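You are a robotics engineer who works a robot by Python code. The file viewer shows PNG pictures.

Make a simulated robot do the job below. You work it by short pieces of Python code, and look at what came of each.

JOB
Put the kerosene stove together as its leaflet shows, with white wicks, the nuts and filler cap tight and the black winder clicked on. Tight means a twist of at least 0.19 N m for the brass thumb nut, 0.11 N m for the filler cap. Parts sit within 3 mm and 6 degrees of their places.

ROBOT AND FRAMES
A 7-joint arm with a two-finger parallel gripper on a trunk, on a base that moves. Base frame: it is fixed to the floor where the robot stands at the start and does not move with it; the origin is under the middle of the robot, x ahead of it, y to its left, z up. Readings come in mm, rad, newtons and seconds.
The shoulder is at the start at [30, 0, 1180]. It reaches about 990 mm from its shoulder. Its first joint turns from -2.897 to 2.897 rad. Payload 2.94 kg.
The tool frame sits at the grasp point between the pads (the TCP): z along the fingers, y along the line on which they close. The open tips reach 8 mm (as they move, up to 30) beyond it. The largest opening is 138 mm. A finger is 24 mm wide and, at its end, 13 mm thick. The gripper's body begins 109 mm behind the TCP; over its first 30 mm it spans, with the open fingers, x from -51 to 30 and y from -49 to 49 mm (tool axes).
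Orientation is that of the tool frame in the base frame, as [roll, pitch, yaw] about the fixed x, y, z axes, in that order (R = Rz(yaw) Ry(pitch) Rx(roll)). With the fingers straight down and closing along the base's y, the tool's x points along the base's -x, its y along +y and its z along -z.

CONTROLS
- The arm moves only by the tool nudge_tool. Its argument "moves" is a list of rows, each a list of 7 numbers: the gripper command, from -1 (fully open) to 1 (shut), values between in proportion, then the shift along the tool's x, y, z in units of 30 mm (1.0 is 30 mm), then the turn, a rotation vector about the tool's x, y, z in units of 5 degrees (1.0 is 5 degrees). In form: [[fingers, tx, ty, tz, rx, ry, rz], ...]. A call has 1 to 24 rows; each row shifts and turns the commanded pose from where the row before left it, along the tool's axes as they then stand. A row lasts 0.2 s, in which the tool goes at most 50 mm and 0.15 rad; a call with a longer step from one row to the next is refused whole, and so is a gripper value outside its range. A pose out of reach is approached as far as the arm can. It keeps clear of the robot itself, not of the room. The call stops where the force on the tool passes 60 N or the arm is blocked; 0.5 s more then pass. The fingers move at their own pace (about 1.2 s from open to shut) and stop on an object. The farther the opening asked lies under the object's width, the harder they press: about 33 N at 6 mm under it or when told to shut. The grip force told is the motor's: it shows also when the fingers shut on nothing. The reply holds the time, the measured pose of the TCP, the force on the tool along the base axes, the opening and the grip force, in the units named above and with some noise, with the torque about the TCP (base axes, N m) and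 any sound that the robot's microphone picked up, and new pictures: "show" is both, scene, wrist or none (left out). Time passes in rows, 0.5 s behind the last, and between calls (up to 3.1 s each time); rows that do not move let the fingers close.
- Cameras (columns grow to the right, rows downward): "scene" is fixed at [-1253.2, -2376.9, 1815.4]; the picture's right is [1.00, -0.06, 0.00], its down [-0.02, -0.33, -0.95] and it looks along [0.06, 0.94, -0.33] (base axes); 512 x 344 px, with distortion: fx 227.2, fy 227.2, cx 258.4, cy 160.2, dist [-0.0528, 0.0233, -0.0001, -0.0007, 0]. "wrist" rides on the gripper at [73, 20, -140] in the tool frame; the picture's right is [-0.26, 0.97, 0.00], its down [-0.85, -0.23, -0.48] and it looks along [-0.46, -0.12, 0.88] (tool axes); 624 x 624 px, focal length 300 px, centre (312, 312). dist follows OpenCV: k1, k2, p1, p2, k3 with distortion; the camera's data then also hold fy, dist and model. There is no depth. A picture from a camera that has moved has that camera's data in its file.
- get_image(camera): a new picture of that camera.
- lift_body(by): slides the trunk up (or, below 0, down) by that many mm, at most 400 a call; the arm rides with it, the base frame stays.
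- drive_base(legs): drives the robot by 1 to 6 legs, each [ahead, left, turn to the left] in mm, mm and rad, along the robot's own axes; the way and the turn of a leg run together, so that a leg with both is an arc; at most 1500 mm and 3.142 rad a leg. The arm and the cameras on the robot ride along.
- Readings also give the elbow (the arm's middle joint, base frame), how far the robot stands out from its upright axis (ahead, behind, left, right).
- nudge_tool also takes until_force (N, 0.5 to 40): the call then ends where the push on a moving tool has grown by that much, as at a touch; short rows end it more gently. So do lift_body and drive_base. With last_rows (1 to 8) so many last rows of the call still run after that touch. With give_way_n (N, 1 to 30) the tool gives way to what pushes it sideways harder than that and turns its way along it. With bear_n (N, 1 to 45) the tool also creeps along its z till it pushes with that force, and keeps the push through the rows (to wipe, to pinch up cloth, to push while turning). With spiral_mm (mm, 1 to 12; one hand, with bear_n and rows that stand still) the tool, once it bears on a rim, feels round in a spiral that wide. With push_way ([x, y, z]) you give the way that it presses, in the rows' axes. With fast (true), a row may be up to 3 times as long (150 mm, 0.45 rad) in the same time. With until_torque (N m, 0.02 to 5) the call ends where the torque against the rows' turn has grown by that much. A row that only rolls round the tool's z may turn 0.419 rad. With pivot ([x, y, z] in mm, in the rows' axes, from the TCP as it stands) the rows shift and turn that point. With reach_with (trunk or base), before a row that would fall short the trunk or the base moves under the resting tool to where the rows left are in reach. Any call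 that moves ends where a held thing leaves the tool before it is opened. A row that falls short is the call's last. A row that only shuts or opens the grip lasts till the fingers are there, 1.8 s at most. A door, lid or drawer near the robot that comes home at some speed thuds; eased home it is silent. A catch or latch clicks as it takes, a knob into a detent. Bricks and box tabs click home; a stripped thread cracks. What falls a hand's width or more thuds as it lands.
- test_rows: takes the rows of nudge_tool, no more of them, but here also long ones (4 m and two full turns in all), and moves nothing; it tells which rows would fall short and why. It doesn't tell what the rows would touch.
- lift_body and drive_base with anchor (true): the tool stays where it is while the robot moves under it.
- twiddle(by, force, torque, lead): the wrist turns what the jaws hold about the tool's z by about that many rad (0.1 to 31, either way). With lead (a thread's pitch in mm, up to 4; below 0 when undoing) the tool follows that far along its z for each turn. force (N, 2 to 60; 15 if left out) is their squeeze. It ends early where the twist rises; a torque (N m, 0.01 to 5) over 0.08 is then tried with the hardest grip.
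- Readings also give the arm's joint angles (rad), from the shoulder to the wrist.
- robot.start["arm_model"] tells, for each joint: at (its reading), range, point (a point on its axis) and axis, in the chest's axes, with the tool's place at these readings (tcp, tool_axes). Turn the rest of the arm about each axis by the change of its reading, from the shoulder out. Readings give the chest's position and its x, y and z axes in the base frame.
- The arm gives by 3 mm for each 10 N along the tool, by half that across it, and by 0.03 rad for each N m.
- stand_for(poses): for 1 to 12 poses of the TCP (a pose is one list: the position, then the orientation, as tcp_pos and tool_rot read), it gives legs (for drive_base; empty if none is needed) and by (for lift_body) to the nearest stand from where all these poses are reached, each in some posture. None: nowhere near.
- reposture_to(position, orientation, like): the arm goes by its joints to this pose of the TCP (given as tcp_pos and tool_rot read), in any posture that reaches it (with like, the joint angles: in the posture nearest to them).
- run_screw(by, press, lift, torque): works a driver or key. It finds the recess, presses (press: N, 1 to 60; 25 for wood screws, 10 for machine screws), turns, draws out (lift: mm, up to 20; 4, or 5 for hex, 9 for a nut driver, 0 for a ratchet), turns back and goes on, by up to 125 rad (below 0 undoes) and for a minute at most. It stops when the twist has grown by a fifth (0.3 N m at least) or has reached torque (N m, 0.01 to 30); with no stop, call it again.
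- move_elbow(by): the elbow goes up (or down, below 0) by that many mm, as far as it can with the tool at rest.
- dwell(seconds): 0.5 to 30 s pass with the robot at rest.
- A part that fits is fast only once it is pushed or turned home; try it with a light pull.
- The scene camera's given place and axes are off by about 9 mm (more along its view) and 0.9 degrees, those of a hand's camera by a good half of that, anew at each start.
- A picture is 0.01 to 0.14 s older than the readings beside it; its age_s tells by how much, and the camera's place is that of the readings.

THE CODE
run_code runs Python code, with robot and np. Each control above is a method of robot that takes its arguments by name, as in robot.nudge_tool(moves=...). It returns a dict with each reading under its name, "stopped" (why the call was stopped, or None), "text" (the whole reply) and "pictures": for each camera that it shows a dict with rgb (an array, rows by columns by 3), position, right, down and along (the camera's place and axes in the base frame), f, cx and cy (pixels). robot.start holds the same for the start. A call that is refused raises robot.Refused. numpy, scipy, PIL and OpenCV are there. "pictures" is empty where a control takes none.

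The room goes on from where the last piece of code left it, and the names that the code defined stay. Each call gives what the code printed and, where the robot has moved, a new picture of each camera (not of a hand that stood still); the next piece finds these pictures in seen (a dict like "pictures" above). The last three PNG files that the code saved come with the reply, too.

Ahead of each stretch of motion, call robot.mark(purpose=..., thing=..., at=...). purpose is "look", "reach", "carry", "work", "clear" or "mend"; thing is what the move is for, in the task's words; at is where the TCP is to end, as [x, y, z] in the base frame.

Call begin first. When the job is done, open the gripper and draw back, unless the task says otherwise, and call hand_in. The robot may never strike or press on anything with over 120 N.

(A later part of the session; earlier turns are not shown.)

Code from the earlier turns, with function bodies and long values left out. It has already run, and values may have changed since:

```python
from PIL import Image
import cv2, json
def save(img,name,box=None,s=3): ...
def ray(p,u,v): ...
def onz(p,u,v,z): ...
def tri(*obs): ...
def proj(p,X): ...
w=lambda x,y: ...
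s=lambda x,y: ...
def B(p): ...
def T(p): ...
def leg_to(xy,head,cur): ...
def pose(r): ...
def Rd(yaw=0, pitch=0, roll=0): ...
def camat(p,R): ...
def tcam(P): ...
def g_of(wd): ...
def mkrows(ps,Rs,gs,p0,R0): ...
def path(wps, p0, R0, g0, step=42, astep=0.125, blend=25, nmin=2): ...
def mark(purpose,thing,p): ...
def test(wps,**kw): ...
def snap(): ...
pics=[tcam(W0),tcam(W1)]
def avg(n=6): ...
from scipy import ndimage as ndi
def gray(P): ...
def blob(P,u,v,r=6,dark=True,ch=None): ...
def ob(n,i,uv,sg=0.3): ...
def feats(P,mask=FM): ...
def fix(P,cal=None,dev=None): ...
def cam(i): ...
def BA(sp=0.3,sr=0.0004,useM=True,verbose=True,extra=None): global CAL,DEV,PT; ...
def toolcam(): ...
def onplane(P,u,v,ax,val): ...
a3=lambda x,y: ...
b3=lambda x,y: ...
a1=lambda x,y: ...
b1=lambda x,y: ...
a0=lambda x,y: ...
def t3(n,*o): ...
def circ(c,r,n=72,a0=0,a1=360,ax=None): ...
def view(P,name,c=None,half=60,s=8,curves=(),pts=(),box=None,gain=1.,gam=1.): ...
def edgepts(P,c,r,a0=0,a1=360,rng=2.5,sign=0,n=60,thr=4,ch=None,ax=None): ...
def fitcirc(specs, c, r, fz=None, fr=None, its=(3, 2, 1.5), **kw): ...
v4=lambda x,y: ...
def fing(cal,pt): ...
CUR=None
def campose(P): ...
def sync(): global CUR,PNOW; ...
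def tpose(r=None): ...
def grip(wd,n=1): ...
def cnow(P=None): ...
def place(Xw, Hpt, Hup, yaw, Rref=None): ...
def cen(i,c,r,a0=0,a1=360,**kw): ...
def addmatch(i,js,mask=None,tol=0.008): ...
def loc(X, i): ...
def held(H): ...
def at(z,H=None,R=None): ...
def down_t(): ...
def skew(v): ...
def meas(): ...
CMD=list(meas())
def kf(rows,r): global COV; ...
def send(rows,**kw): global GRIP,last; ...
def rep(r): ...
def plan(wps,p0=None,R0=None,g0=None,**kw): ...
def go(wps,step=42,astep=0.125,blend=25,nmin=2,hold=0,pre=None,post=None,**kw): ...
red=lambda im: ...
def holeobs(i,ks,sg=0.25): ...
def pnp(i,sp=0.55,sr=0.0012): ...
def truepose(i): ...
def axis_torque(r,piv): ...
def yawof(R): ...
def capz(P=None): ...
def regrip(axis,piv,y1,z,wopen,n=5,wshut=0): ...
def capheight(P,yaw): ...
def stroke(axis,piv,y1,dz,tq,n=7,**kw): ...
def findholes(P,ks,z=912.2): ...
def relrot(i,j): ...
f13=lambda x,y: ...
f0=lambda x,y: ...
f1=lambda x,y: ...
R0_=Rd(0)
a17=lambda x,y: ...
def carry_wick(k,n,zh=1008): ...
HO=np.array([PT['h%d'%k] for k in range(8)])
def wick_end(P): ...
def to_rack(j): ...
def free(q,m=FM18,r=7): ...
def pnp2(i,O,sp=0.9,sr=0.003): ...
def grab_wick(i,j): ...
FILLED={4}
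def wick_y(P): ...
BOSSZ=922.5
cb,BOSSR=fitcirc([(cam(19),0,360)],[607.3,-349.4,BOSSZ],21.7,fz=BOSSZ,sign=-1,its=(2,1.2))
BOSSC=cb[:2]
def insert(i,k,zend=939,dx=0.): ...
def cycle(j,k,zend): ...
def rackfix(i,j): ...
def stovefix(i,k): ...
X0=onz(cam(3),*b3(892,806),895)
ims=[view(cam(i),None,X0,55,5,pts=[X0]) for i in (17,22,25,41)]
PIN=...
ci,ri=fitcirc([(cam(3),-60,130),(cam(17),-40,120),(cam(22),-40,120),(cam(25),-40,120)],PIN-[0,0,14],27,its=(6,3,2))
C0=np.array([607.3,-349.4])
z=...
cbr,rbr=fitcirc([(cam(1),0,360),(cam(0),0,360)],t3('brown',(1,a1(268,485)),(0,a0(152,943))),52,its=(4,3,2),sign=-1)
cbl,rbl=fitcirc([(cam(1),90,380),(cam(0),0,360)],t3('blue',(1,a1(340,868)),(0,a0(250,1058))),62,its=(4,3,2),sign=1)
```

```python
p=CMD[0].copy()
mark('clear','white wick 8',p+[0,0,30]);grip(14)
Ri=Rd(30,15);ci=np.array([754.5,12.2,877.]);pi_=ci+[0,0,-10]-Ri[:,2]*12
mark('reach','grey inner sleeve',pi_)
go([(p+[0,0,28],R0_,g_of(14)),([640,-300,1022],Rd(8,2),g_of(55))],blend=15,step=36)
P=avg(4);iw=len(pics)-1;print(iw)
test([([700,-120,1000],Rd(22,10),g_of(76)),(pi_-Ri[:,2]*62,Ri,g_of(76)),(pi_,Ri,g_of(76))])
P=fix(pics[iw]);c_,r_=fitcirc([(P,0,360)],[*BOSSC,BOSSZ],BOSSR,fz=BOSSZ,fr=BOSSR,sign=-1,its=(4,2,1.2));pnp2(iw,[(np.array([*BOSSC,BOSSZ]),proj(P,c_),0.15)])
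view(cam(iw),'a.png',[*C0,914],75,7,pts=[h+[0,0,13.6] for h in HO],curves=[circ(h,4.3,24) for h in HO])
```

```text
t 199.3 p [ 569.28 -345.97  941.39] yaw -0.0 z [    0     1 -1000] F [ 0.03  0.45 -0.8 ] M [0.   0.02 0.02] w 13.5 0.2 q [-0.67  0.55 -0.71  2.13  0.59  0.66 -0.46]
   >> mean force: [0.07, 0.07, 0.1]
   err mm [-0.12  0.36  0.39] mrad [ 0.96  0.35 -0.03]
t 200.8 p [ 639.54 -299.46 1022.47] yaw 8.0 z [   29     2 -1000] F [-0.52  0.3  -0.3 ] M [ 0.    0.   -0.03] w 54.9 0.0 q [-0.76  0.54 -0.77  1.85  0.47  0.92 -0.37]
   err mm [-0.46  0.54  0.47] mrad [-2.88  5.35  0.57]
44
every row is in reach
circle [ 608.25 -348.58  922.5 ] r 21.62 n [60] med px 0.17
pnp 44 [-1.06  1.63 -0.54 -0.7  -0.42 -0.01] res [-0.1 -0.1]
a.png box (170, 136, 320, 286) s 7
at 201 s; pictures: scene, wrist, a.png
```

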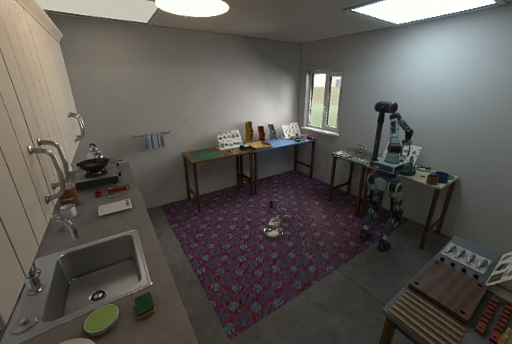

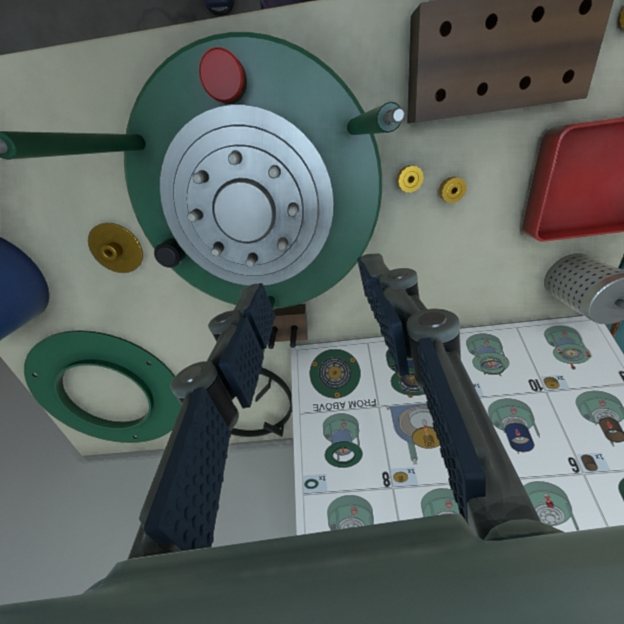

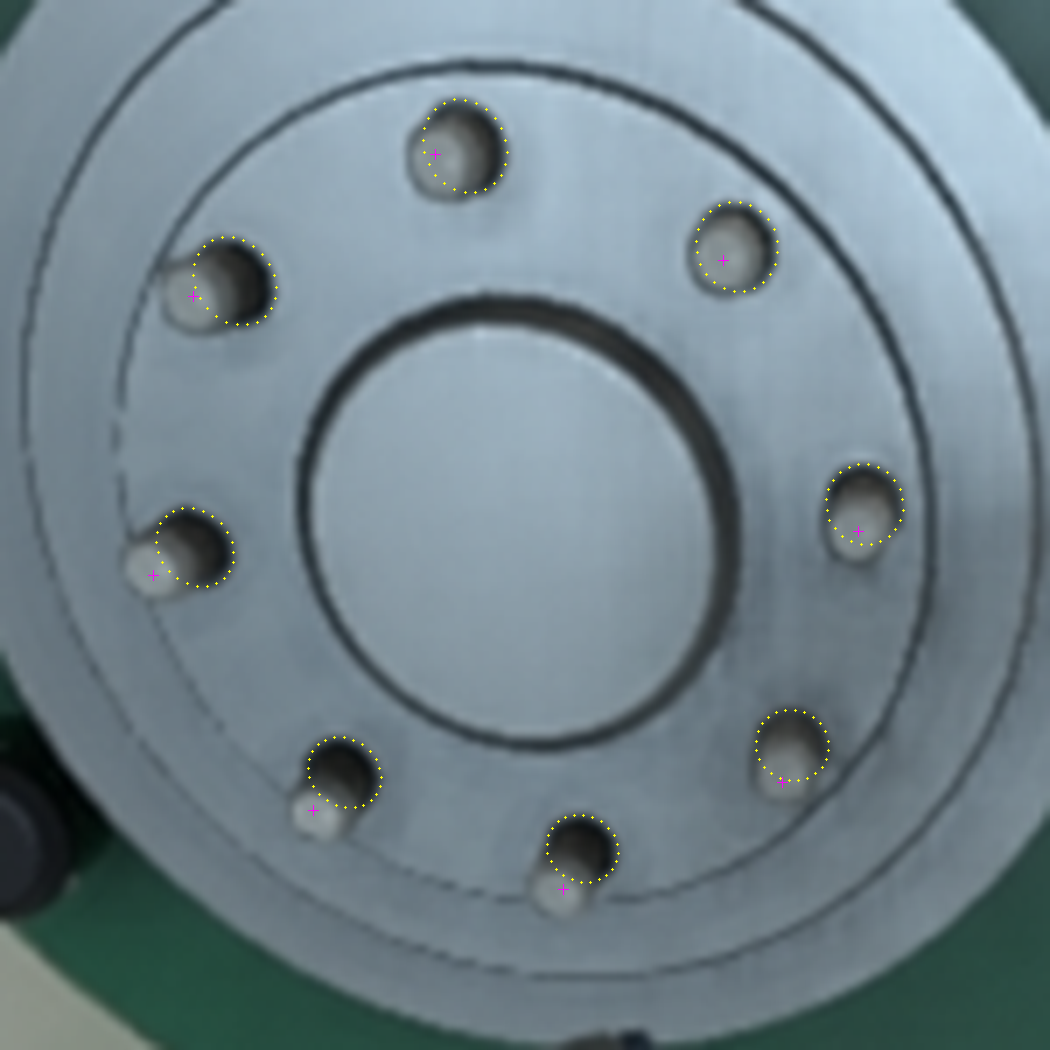

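```python
pi_=ci+[0,0,-13]-Ri[:,2]*8
go([([700,-130,1000],Rd(22,10),g_of(76)),(pi_-Ri[:,2]*85,Ri,g_of(76)),(pi_-Ri[:,2]*58,Ri,g_of(76))])
P=avg(4);i=len(pics)-1;print(i)
view(cam(i),'a.png',ci-[0,0,20],80,6,curves=[circ(ci,27.5),circ([*ci[:2],804.5],27.5)],pts=[PIN])
```

```text
t 203.3 p [739.94   4.25 927.96] yaw 30.1 z [ 223  130 -966] F [ 0.64 -0.49  0.2 ] M [ 0.03 -0.01  0.01] w 75.9 0.2 q [-0.89  1.   -0.52  1.26  0.61  0.76 -0.29]
   err mm [0.24 0.59 0.21] mrad [0.06 1.08 1.79]
45
a.png box (232, 177, 392, 337) s 6
at 203 s; pictures: scene, wrist, a.png
```

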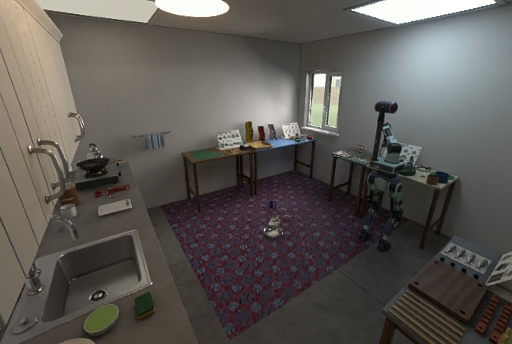

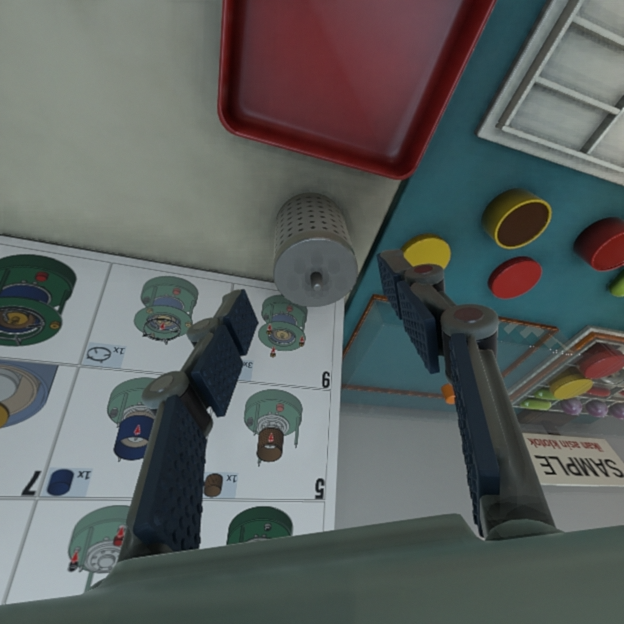

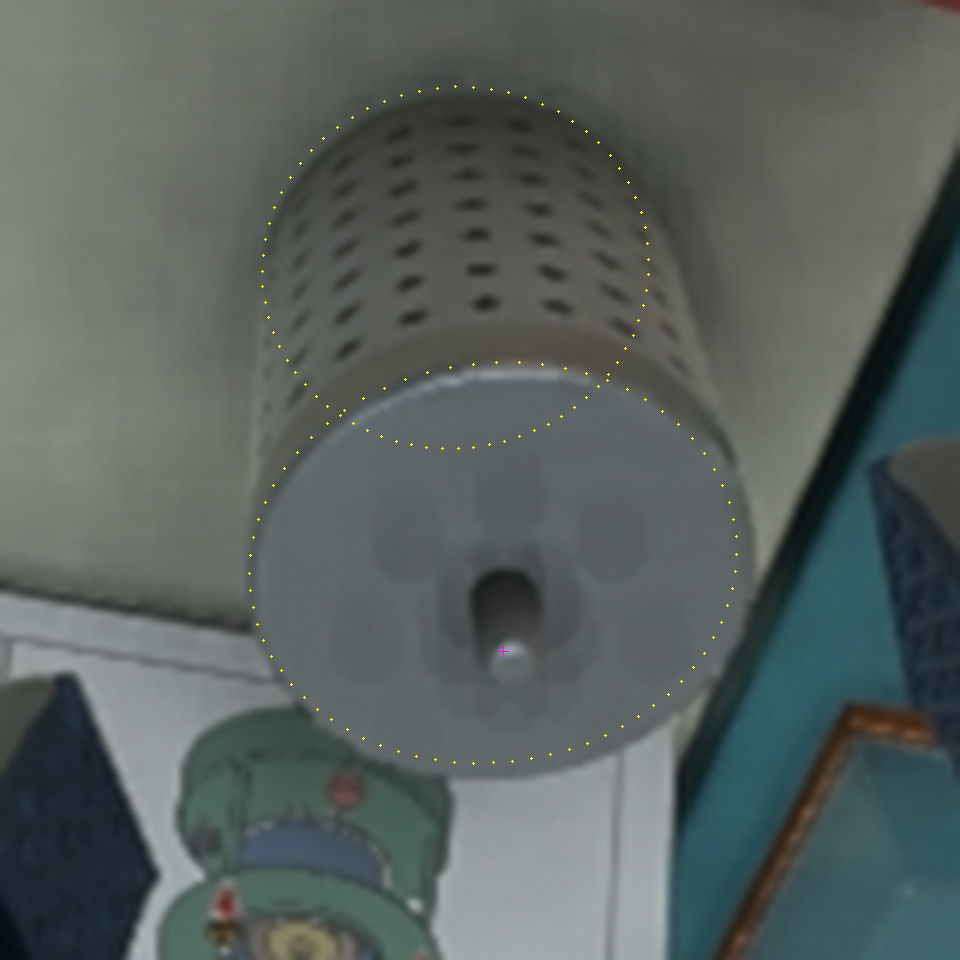

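```python
P=fix(pics[45]);c_,r_=fitcirc([(P,-40,100)],ci,28,fz=876.5,fr=28,its=(4,2,1.2))
pinl=onz(P,232+512/6,177+659/6,890.1);print(pinl,CUR[0]-CMD[0])
b=CUR[0]-CMD[0];ci2=np.array([*(c_[:2]+pinl[:2])/2,877.])-b*[1,1,0]
pi_=ci2+[0,0,-13]-Ri[:,2]*8
go([(pi_,Ri,g_of(70))],step=20,post=0)
P=avg(4);i=len(pics)-1;print(i)
view(cam(i),'a.png',ci-[0,0,20],80,6,curves=[circ(ci2,28),circ([*ci2[:2],804.5],28)])
```

```text
circle [757.02  14.24 876.5 ] r 28.00 n [55] med px 0.19
[755.13  13.31 890.1 ] [0.25 0.61 0.11]
t 205.6 p [753.79  12.   872.66] yaw 30.2 z [ 224  133 -965] F [0.23 0.79 1.8 ] M [0.01 0.02 0.01] w 57.2 32.3 q [-0.84  1.12 -0.48  1.16  0.62  0.72 -0.28]
   err mm [-0.24 -0.13  0.93] mrad [ 2.92 -0.52  3.5 ]
46
a.png box (231, 206, 391, 366) s 6
at 206 s; pictures: scene, wrist, a.png
```

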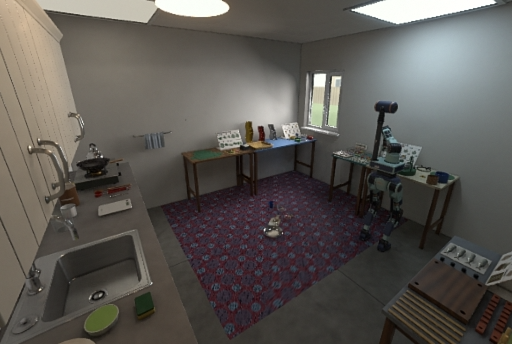

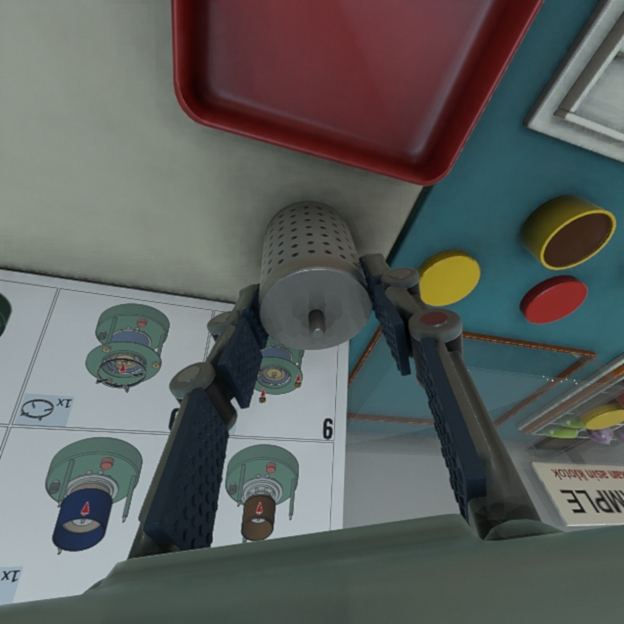

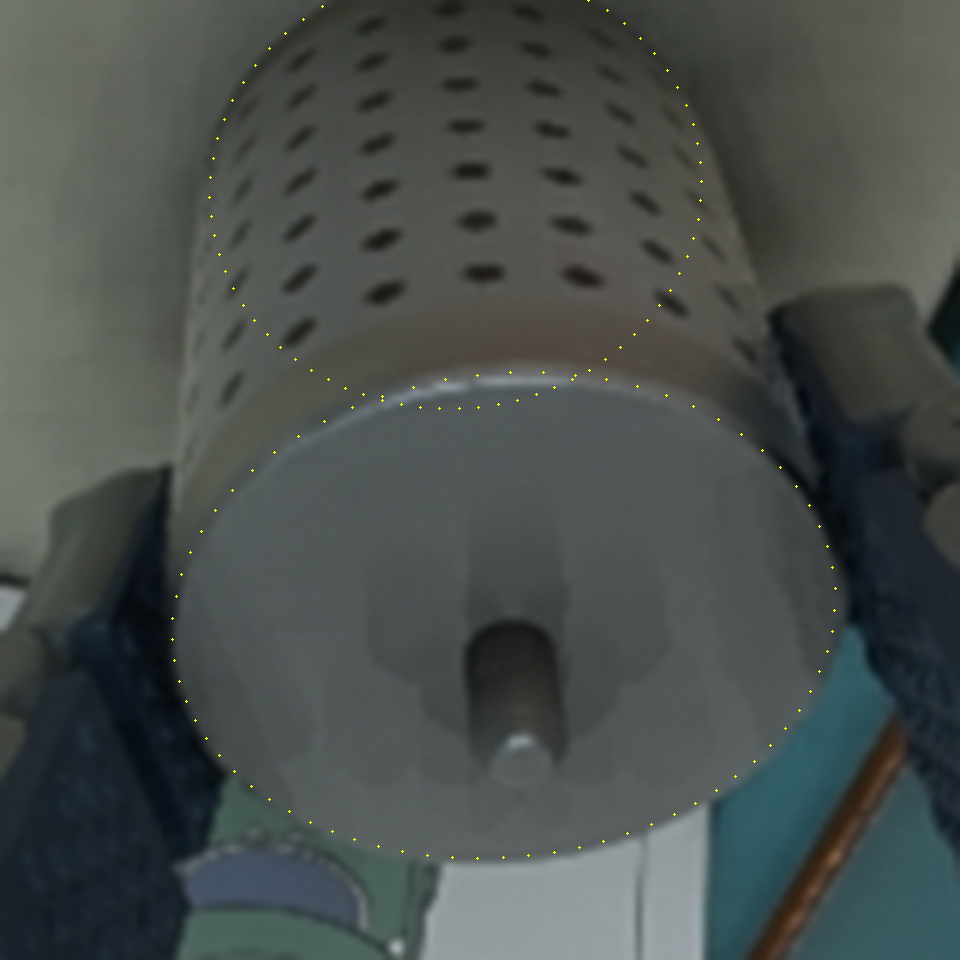

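```python
P=fix(pics[46]);p,R=campose(pics[46]);dz=p[2]-meas()[0][2]
ct,rt=fitcirc([(P,-10,70)],ci2,28.5,fz=876.3,fr=28.5,its=(3,2,1.2))
ct2,rt2=fitcirc([(P,-10,70),(P,170,250)],ci2,28.5,its=(3,2,1.2),fr=28.3)
cb_,rb_=fitcirc([(P,140,280)],[*ci2[:2],804.5],28.7,fz=804.5,its=(3,2,1.2),sign=1)
cb_,rb_=fitcirc([(P,140,280)],[*ci2[:2],804.5],28.7,fz=804.5,fr=28.6,its=(3,2,1.2),sign=1)
print(onz(P,231+522/6,206+761/6,890.1),p)
view(P,'a.png',box=(240,185,400,345),s=6,curves=[circ(ct,28.5),circ(cb_,28.6)])
```

```text
circle [756.98  13.74 876.3 ] r 28.50 n [58] med px 0.12
circle [757.85  13.68 875.87] r 28.30 n [59, 59] med px 0.29
circle [757.09  13.72 804.5 ] r 29.30 n [55] med px 0.08
circle [756.35  13.39 804.5 ] r 28.60 n [55] med px 0.16
[755.99  13.44 890.1 ] [754.97  12.88 872.81]
a.png box (240, 185, 400, 345) s 6
at 206 s; pictures: a.png
```

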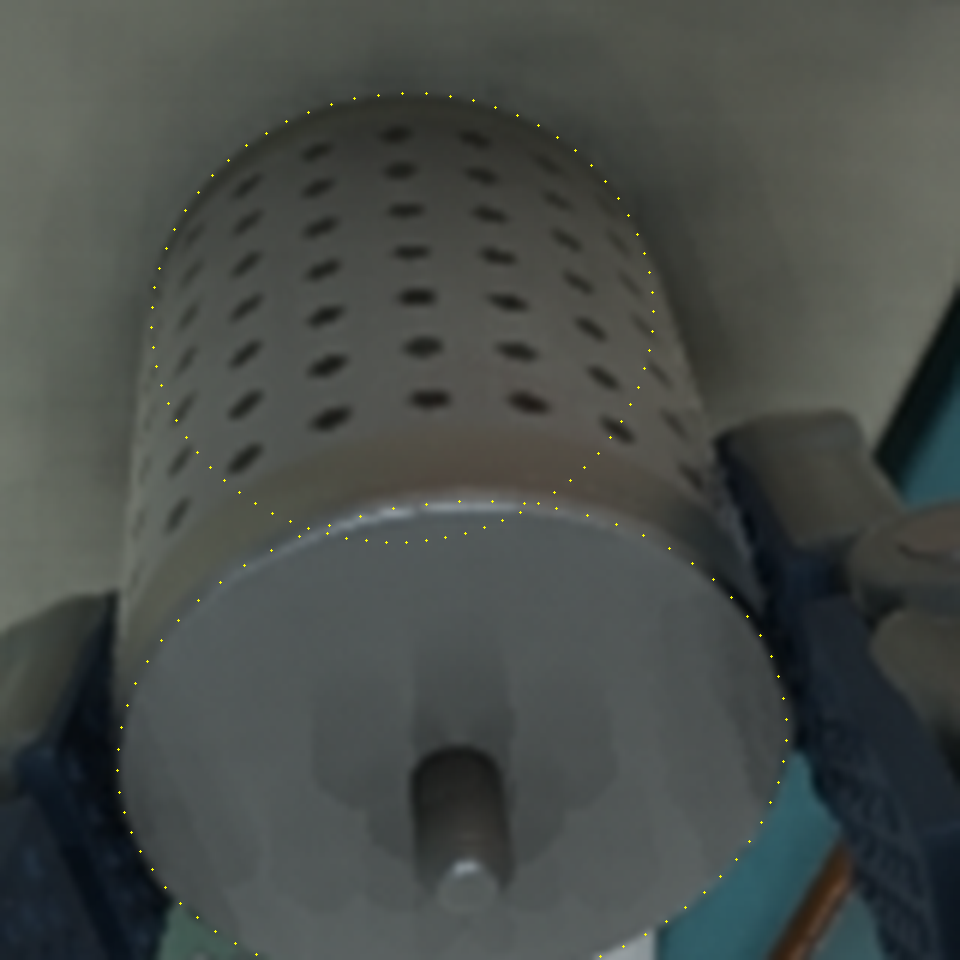

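```python
H_bot=R.T@(np.array([756.6,13.55,804.5])-p);H_up=R.T@np.array([0,0,1.]);H_top=H_bot+72.5*H_up
tg=np.array([607.3,-349.4,0])
pA,RA=place([tg[0],tg[1],948],H_bot,H_up,0,Rref=Rd(25,15))
mark('carry','grey inner sleeve',place([tg[0],tg[1],914],H_bot,H_up,0,Rref=RA)[0])
c=CMD[0].copy()
wps=[(c+[-8,-8,55],CMD[1],1),([700,-150,1005],RA,1),([640,-290,1030],RA,1),(pA+[3,5,12],RA,1),(pA,RA,1)]
go(wps,step=38,blend=30)
P=avg(4);i=len(pics)-1;print(i)
STEP=[(902.0,70.0),(907.9,58.0),(913.8,46.3)]
view(cam(i),'a.png',[*C0,914],110,5,curves=[circ([*C0,z],r,120) for z,r in STEP]+[circ([*C0,913.8],24.5),circ(held(H_bot),28.6)])
```

```text
t 208.9 p [ 604.33 -349.41 1015.71] yaw 25.3 z [ 234  115 -965] F [-0.26  0.96  0.  ] M [-0.01 -0.03  0.  ] w 57.2 32.0 q [-0.56  0.29 -0.65  2.19  0.59  0.56 -0.97]
   err mm [-1.29  0.51 -0.61] mrad [2.   1.43 5.61]
47
a.png box (193, 109, 413, 329) s 5
at 209 s; pictures: scene, wrist, a.png
```

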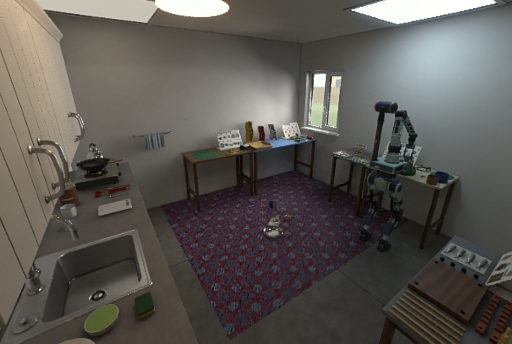

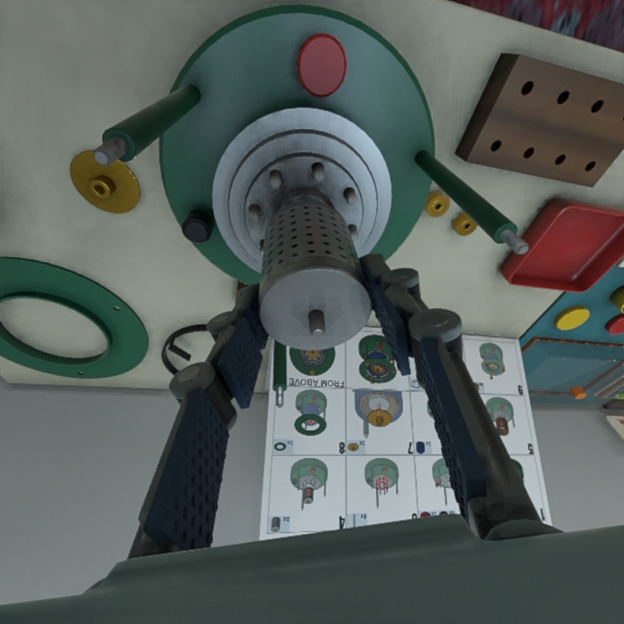

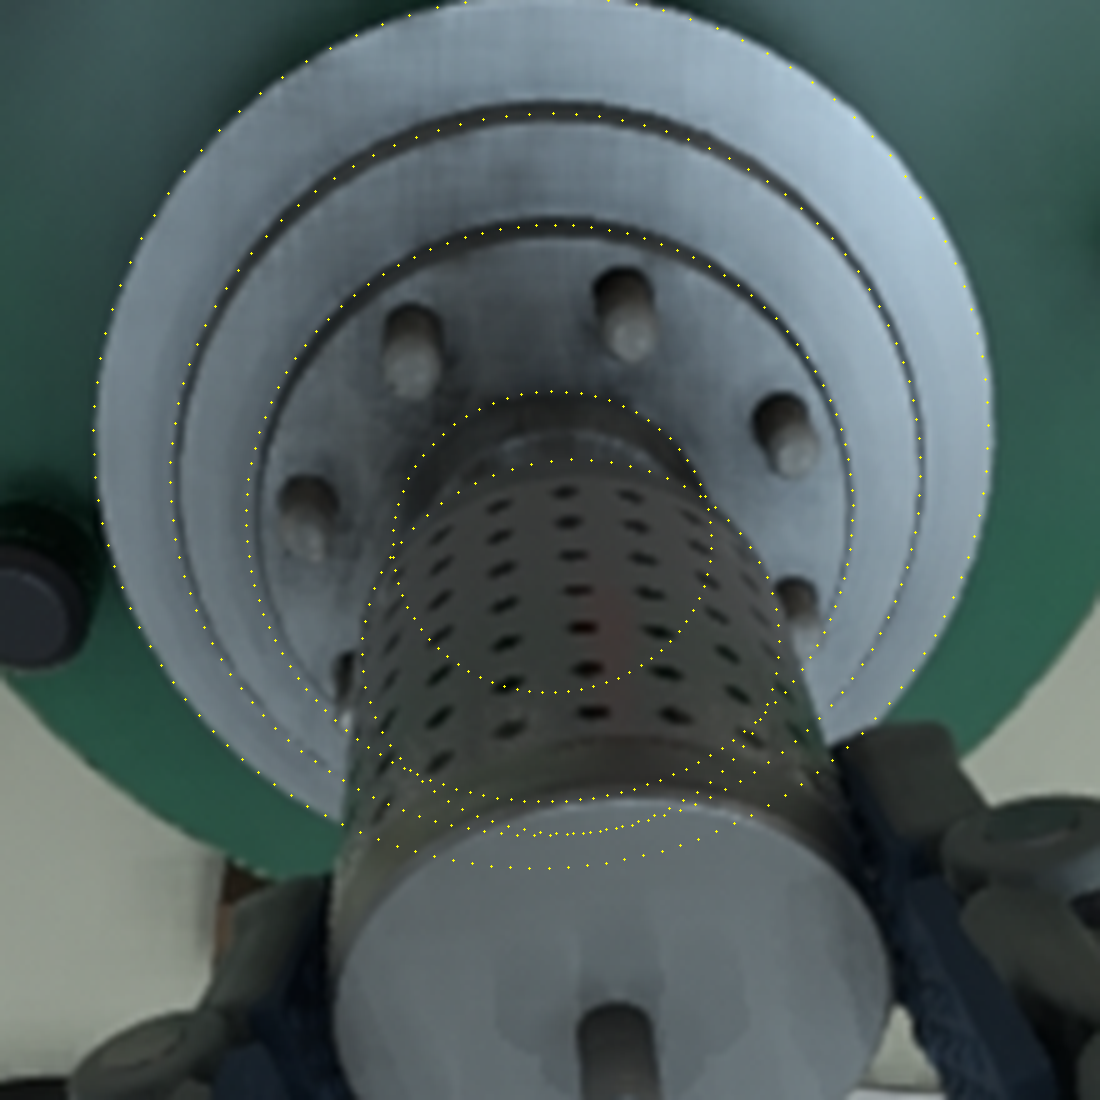

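```python
def platefix(i,arcs=((100,320),),sg=0.12):
    P=fix(pics[i]);c_,r_=fitcirc([(P,*a) for a in arcs],[*C0,902.05],69.95,fr=69.95,sign=-1,its=(4,2,1.2))
    c_,r_=fitcirc([(P,*a) for a in arcs],[*c_[:2],902.05],69.95,fz=902.05,sign=-1,its=(2,1.2))
    return pnp2(i,[(np.array([*C0,902.05]),proj(P,c_),sg)])
def shift(i,j,box):
    a,b=[gray(pics[k])[box[1]:box[3],box[0]:box[2]].astype(np.float32) for k in (i,j)]
    a,b=[(x-ndi.gaussian_filter(x,4)) for x in (a,b)]
    return cv2.phaseCorrelate(a,b,cv2.createHanningWindow(a.shape[::-1],cv2.CV_32F))
print(shift(46,47,(280,208,340,240)),shift(46,47,(290,300,345,345)))
p,R=platefix(47);print('true',p,'bias',p-CMD[0],'bottom',p+R@H_bot,'up',R@H_up)
```

```text
((0.156985721285114, -0.12946467233851777), 0.7764951273798942) ((0.18548620360904522, 1.1683281209150849), 0.9342809617077863)
circle [ 606.9  -348.93  903.02] r 69.95 n [60] med px 0.06
circle [ 607.33 -348.81  902.05] r 70.25 n [60] med px 0.06
pnp 47 [-0.86  0.04 -0.37  0.   -0.35 -0.04] res [-0. -0.]
true [ 605.32 -349.72 1015.95] bias [-0.08  0.13 -0.2 ] bottom [ 606.9  -349.12  947.63] up [ 0. -0.  1.]
at 209 s; pictures: none, as the robot has not moved
```

```python
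c=CMD[0]+[0.5,-0.3,0];RA=CMD[1].copy()
r=go([(c-[0,0,12],RA,1),(c-[0,0,38],RA,1)],step=6,blend=2,until_force=5)
print(held(H_bot))
```

```text
t 211.2 p [ 605.83 -349.28  981.64] yaw 25.3 z [ 234  115 -966] F [-1.24  0.25  0.4 ] M [-0.   -0.02  0.03] w 57.2 32.7 q [-0.47  0.36 -0.55  2.21  0.72  0.48 -1.1 ]
   >> stopped in row 8: the force on the tool changed by as much as was asked; the commanded pose now lies on the row's line, as far along as the tool got
[ 607.19 -348.09  913.67]
at 211 s; pictures: scene, wrist
```

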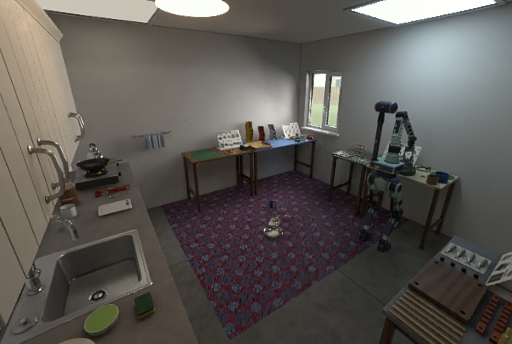

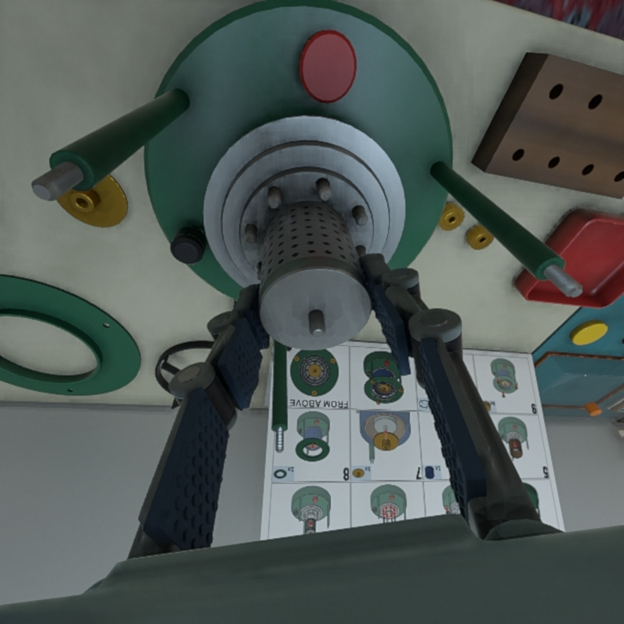

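```python
c=CMD[0].copy();R3=Rd(-3.4)
mark('clear','grey inner sleeve',c+[-10,-5,65]);grip(70)
cbr=np.array([523.8,-673.8,886.])
mark('reach','brown sleeve',cbr-[0,0,10])
wps=[(c+[-8,-4,55],RA,g_of(74)),([570,-450,1062],Rd(12,7),g_of(100)),([530,-640,1000],R3,g_of(124)),(cbr+[0,0,45],R3,g_of(124))]
go(wps,step=40,blend=30)
P=avg(4);i=len(pics)-1;print(i)
view(cam(i),'a.png',cbr-[0,0,20],120,4,curves=[circ(cbr,50),circ([*cbr[:2],804.5],50)])
```

```text
t 211.8 p [ 605.65 -349.85  981.09] yaw 24.7 z [ 235  112 -966] F [ 0.22 -0.01 -0.7 ] M [ 0.02 -0.   -0.02] w 69.9 0.0 q [-0.48  0.36 -0.56  2.21  0.72  0.48 -1.09]
   >> mean force: [-0.36, -0.13, 0.24]
   err mm [-0.18 -0.57 -0.55] mrad [ 1.55  2.55 -5.05]
t 214.9 p [ 525.3  -674.47  930.08] yaw -3.0 z [    1     2 -1000] F [ 0.06 -1.3   0.4 ] M [-0.04 -0.01  0.03] w 123.2 0.1 q [ 0.14  0.72 -0.71  1.9   0.66  0.77 -1.18]
   err mm [ 1.5  -0.67 -0.92] mrad [ 1.65 -1.07  6.54]
48
a.png box (194, 141, 434, 381) s 4
at 215 s; pictures: scene, wrist, a.png
```

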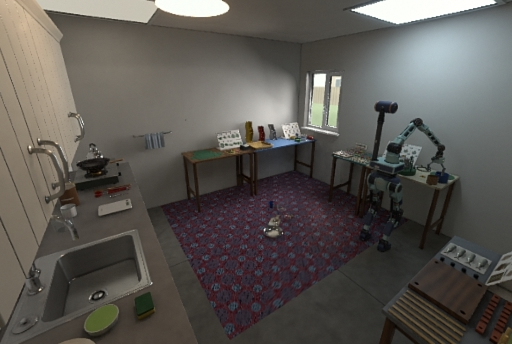

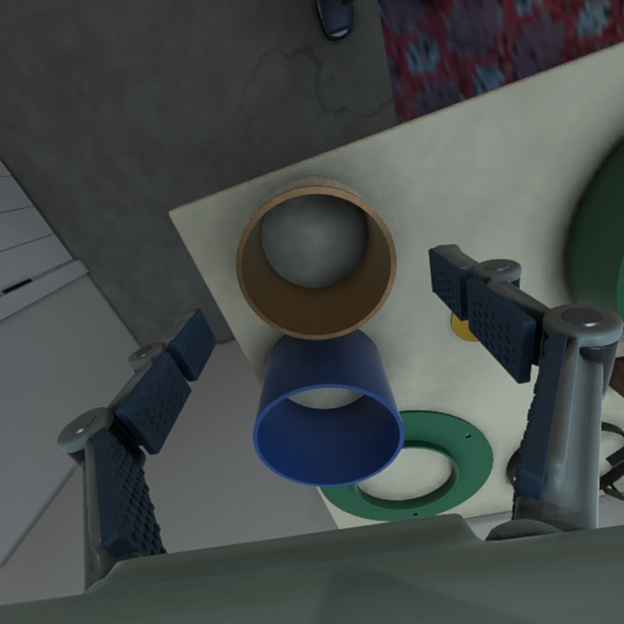

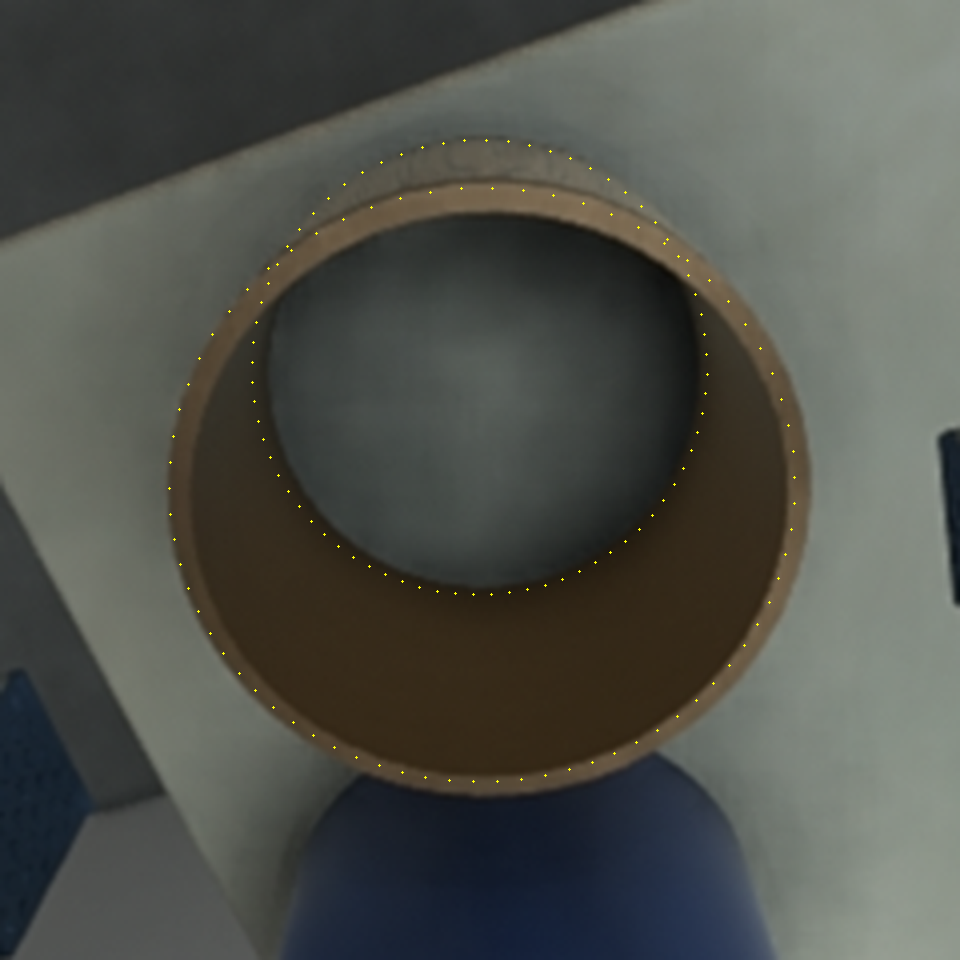

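```python
P=fix(pics[48]);rb_ch=lambda im:im[...,0]-im[...,2]
cb_,rin=fitcirc([(P,-100,100)],[524,-672.5,804.5],47.5,fz=804.5,ch=rb_ch,sign=1,its=(4,2,1.2),thr=2)
ct,_=fitcirc([(P,0,360)],[524,-672.5,887],47.5,fr=rin,sign=1,its=(4,2,1.2))
co,rout=fitcirc([(P,-150,150)],ct,51.3,fz=ct[2],ch=rb_ch,sign=-1,its=(2,1.2))
cbl,rbl=fitcirc([(P,-140,140)],[667.5,-711,898],63,fz=898,its=(4,2,1.2),ch=rb_ch,sign=1)
print(CUR[0]-CMD[0])
```

```text
circle [ 525.03 -673.12  804.5 ] r 47.32 n [58] med px 0.20
circle [ 524.3  -672.84  888.18] r 47.32 n [60] med px 0.07
circle [ 524.42 -672.8   888.18] r 50.86 n [60] med px 0.22
circle [ 668.79 -709.36  898.  ] r 63.95 n [60] med px 0.21
[ 1.35 -0.55 -0.04]
at 215 s; pictures: none, as the robot has not moved
```

```python
cbr=np.array([524.6,-673.0,888.3]);b=(CUR[0]-CMD[0])*[0.8,0.8,0]
go([(cbr-b-[0,0,11],R3,g_of(116))],step=20,post=0)
P=avg(4);i=len(pics)-1;print(i)
P=fix(pics[i]);p,R=campose(pics[i])
ct,_=fitcirc([(P,0,360)],cbr,47.32,fr=47.32,sign=1,its=(4,2,1.2))
cb_,_=fitcirc([(P,-100,100)],[*ct[:2],ct[2]-83.7],47.32,fz=ct[2]-83.7,ch=rb_ch,sign=1,its=(4,2,1.2),thr=2)
H_top=R.T@(ct-p);H_bot=R.T@(cb_-p);print(H_top,H_bot)
```

```text
t 217.0 p [ 523.88 -673.1   877.54] yaw -3.4 z [    1     2 -1000] F [ 0.61 -0.35  1.2 ] M [-0.05 -0.04 -0.02] w 99.7 32.5 q [ 0.2   0.81 -0.63  1.91  0.75  0.68 -1.24]
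   err mm [ 0.37 -0.54  0.24] mrad [ 1.69 -0.59 -0.72]
49
circle [ 523.39 -673.11  888.05] r 47.32 n [55] med px 0.09
circle [ 523.54 -673.42  804.35] r 47.51 n [58] med px 0.25
[  0.18  -0.35 -10.57] [ 0.02 -0.72 73.13]
at 217 s; pictures: scene, wrist
```

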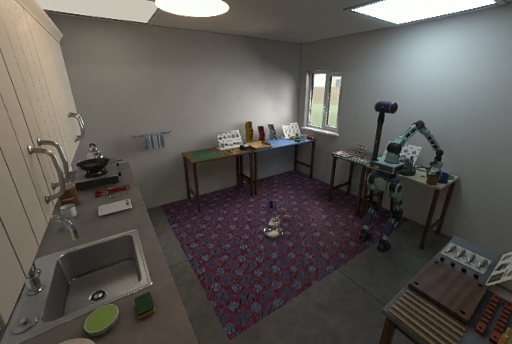

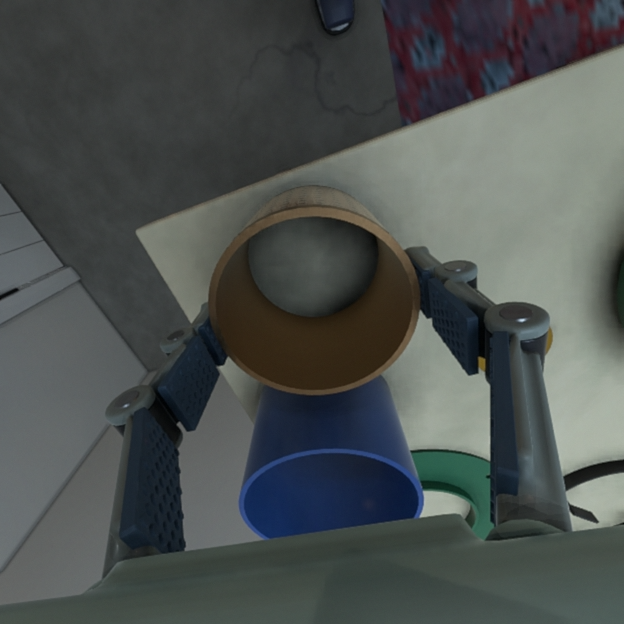

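```python
H_bot=np.array([0.1,-0.5,73.1]);c=CMD[0].copy()
pA=at(946,R=R3)
mark('carry','brown sleeve',at(908,R=R3))
wps=[(c+[0,4,100],R3,1),([548,-570,1105],R3,1),(pA+[0,-12,92],R3,1),(pA+[0,0,55],R3,1),(pA,R3,1)]
go(wps,step=38,blend=28)
P=avg(4);i=len(pics)-1;print(i)
print(shift(49,i,(270,180,360,230)),shift(49,i,(260,365,370,400)))
p,R=platefix(i,((110,250),));print('true',p,'bias',p-CMD[0],'bottom',p+R@H_bot)
view(cam(i),'a.png',[*C0,930],120,4,curves=[circ([*C0,z],r,120) for z,r in STEP]+[circ(p+R@H_bot,50.8),circ(p+R@H_bot,47.3),circ([*C0,986.3],28.6)])
```

```text
t 220.9 p [ 607.95 -348.47 1019.53] yaw -3.4 z [    1     3 -1000] F [-0.78  0.45 -0.6 ] M [0.01 0.03 0.02] w 99.7 32.6 q [-0.71  0.47 -0.8   1.96  0.43  0.89 -0.26]
   err mm [0.52 0.43 0.43] mrad [ 2.52 -0.72 -0.53]
50
((-0.3579202456860813, 0.5476018011423349), 0.28004503801133895) ((-0.6449281635496433, -1.0550185953312834), 0.14694441159566243)
circle [ 608.77 -349.03  902.1 ] r 69.95 n [59] med px 0.07
circle [ 608.82 -349.04  902.05] r 69.99 n [59] med px 0.07
pnp 50 [-0.57  2.29 -0.31 -0.84 -0.22 -0.15] res [-0.1 -0.1]
true [ 607.2  -348.95 1018.86] bias [-0.38 -0.12 -0.39] bottom [ 606.92 -349.3   945.76]
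a.png box (193, 134, 433, 374) s 4
at 221 s; pictures: scene, wrist, a.png
```

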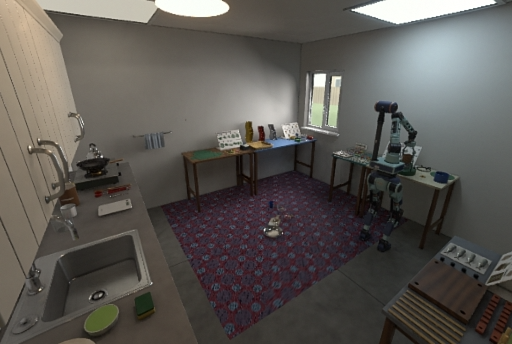

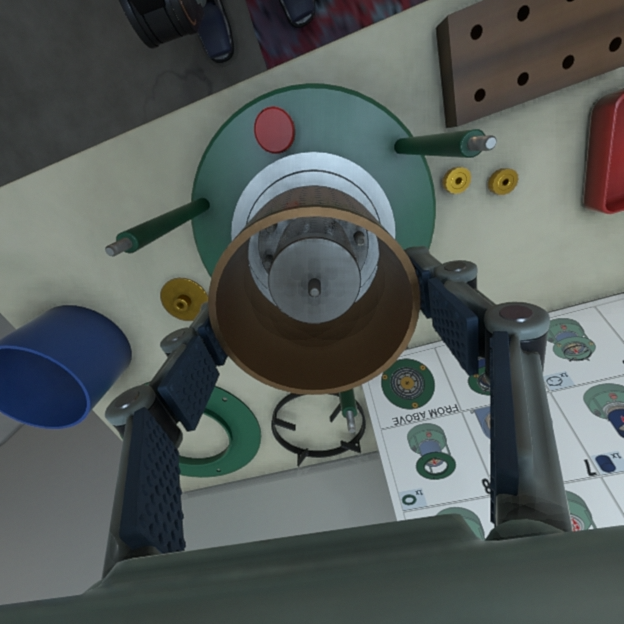

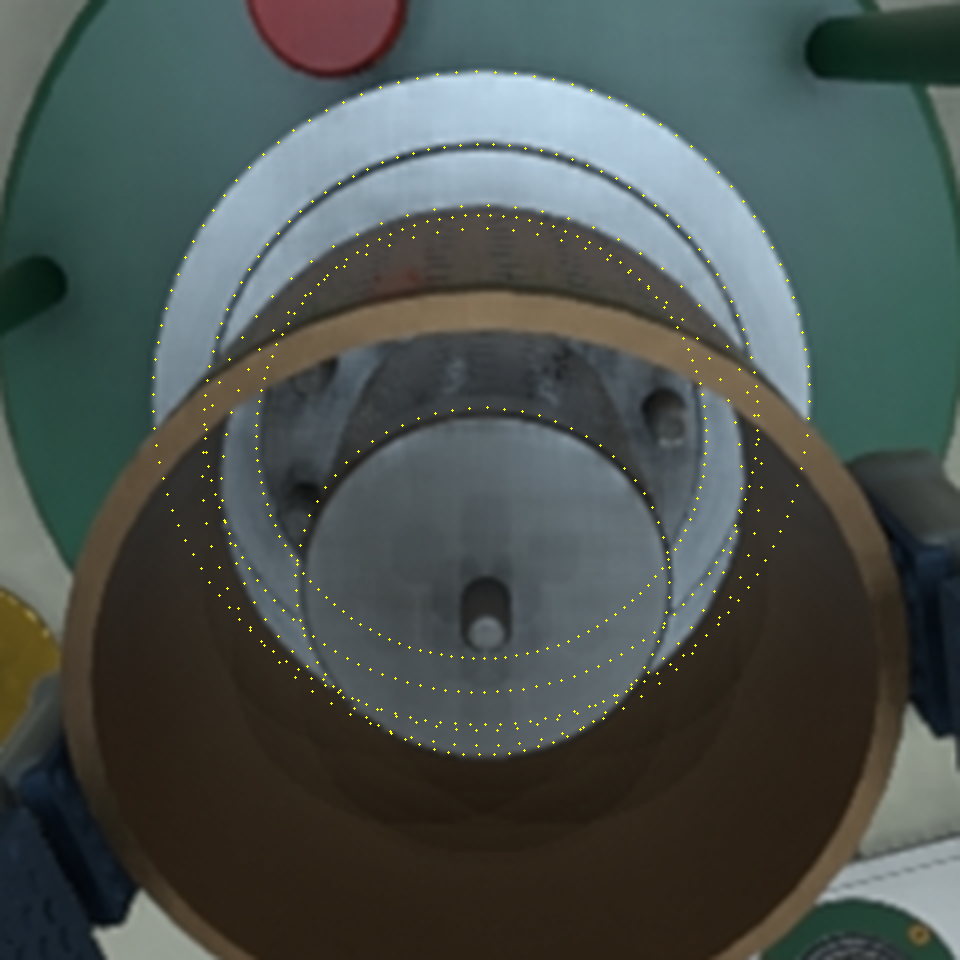

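```python
P=cam(50);hb=p+R@H_bot
c1_,_=fitcirc([(P,130,230)],hb,50.85,fz=hb[2],fr=50.85,sign=1,its=(5,2,1.2))
c2_,_=fitcirc([(P,45,110),(P,250,315)],hb,47.32,fz=hb[2],fr=47.32,sign=-1,its=(4,2,1.2))
ct,_=fitcirc([(P,0,360)],p+R@H_top,47.32,fr=47.32,sign=1,its=(4,2,1.2));print(p+R@H_top)
P49=fix(pics[49]);p49,R49=campose(pics[49]);c3_,_=fitcirc([(P49,130,230)],p49+R49@H_bot,50.85,fz=(p49+R49@H_bot)[2],fr=50.85,ch=rb_ch,sign=-1,its=(5,2,1.2),thr=2);print(p49+R49@H_bot)
view(P,'a.png',box=(240,170,390,330),s=6,curves=[circ(c1_,50.85),circ(c2_,47.3)])
```

```text
circle [ 607.04 -349.32  945.76] r 50.85 n [53] med px 0.07
circle [ 607.54 -349.37  945.76] r 47.32 n [50, 53] med px 0.18
circle [ 607.03 -349.28 1029.34] r 47.32 n [55] med px 0.07
[ 607.02 -349.31 1029.43]
circle [ 523.66 -673.25  804.38] r 50.85 n [49] med px 0.19
[ 523.47 -673.2   804.38]
a.png box (240, 170, 390, 330) s 6
at 221 s; pictures: a.png
```

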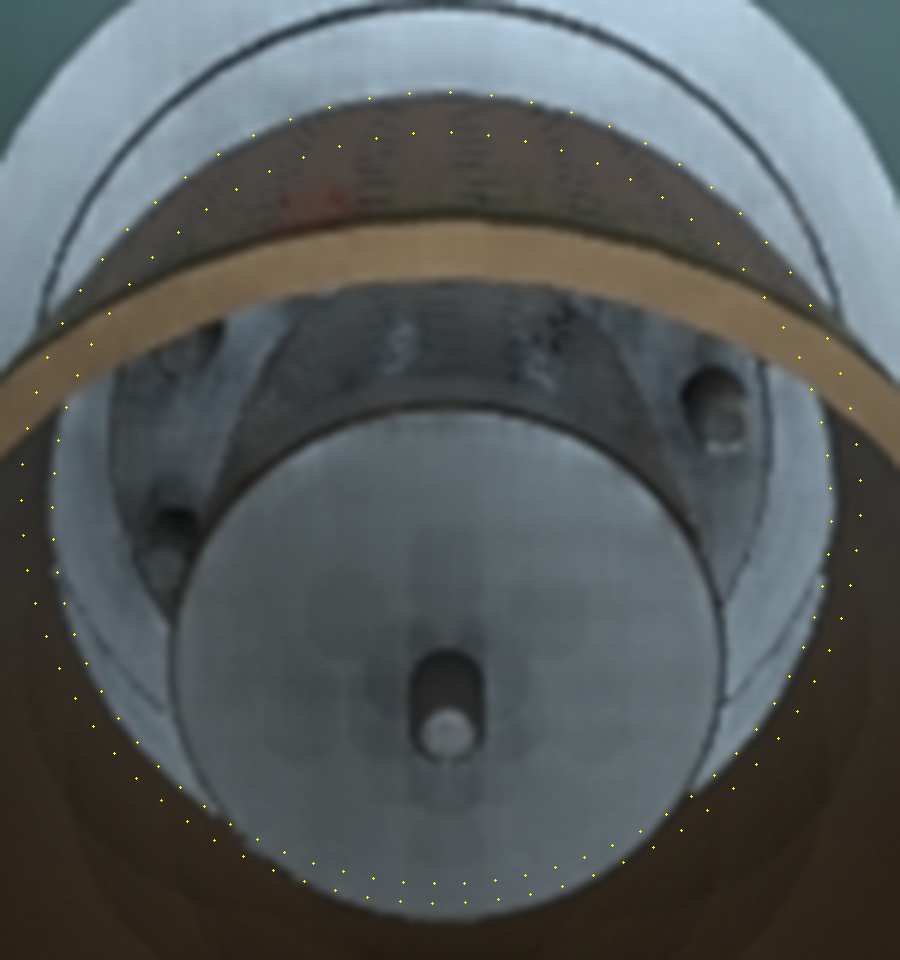

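```python
c=CMD[0]+[0.2,0,0]
r=go([(c-[0,0,42],R3,1)],step=6,blend=2,until_force=5)
print(held(H_bot))
```

```text
t 223.6 p [ 606.8  -350.09  979.44] yaw -3.4 z [    0     2 -1000] F [-0.69  0.4   0.5 ] M [0.02 0.06 0.02] w 99.7 32.1 q [-0.67  0.55 -0.75  1.99  0.52  0.81 -0.33]
   >> stopped in row 9: the force on the tool changed by as much as was asked; the commanded pose now lies on the row's line, as far along as the tool got
[ 607.01 -350.62  906.28]
at 224 s; pictures: scene, wrist
```

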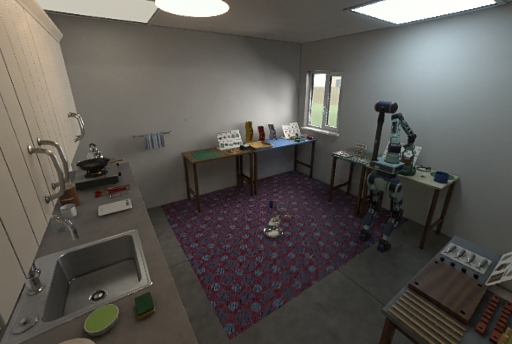

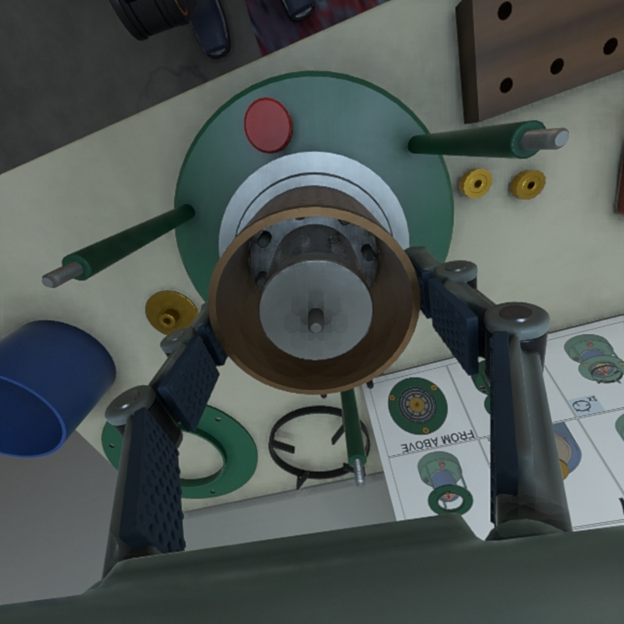

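```python
c=CMD[0].copy();cbl=np.array([668.2,-709.6,898.])
mark('clear','brown sleeve',c+[0,0,65]);grip(112)
mark('reach','blue sleeve',cbl-[0,0,16])
wps=[(c+[0,0,66],R3,g_of(116)),([635,-500,1055],R3,-1),([666,-690,1000],R3,-1),(cbl+[0,0,35],R3,-1)]
go(wps,step=40,blend=25)
P=avg(4);i=len(pics)-1;print(i)
P=fix(pics[i])
cb_,rin=fitcirc([(P,-100,100)],[*cbl[:2],804.5],60,fz=804.5,ch=rb_ch,sign=-1,its=(5,2,1.2),thr=2)
ct,_=fitcirc([(P,0,360)],cbl,rin,fr=rin,sign=1,its=(4,2,1.2))
co,rout=fitcirc([(P,-150,150)],ct,63.5,fz=ct[2],ch=rb_ch,sign=1,its=(3,1.2))
print(CUR[0]-CMD[0])
view(P,'a.png',cbl-[0,0,20],130,4,curves=[circ(ct,rin),circ(co,rout),circ(cb_,rin)])
```

```text
t 224.2 p [ 606.8  -350.08  979.44] yaw -3.4 z [    0     2 -1000] F [ 0.09 -0.05  0.1 ] M [ 0.03 -0.01 -0.01] w 111.9 0.0 q [-0.67  0.55 -0.75  1.99  0.52  0.81 -0.33]
   >> mean force: [0.19, 0.07, 0.01]
   err mm [0.01 0.01 0.  ] mrad [ 2.   -0.04 -0.63]
t 227.4 p [ 668.78 -709.74  931.38] yaw -3.5 z [    2     4 -1000] F [0.14 0.04 0.4 ] M [-0.01 -0.02  0.  ] w 137.6 0.1 q [ 0.2   0.99 -0.67  1.32  0.64  1.05 -0.92]
   err mm [ 0.58 -0.14 -1.62] mrad [ 4.26 -2.18 -1.39]
51
circle [ 666.47 -710.52  804.5 ] r 59.69 n [37] med px 0.25
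circle [ 665.92 -710.44  897.2 ] r 59.69 n [51] med px 0.08
circle [ 665.91 -710.39  897.2 ] r 63.21 n [60] med px 0.22
[ 0.58 -0.46 -1.29]
a.png box (184, 138, 444, 398) s 4
at 227 s; pictures: scene, wrist, a.png
```

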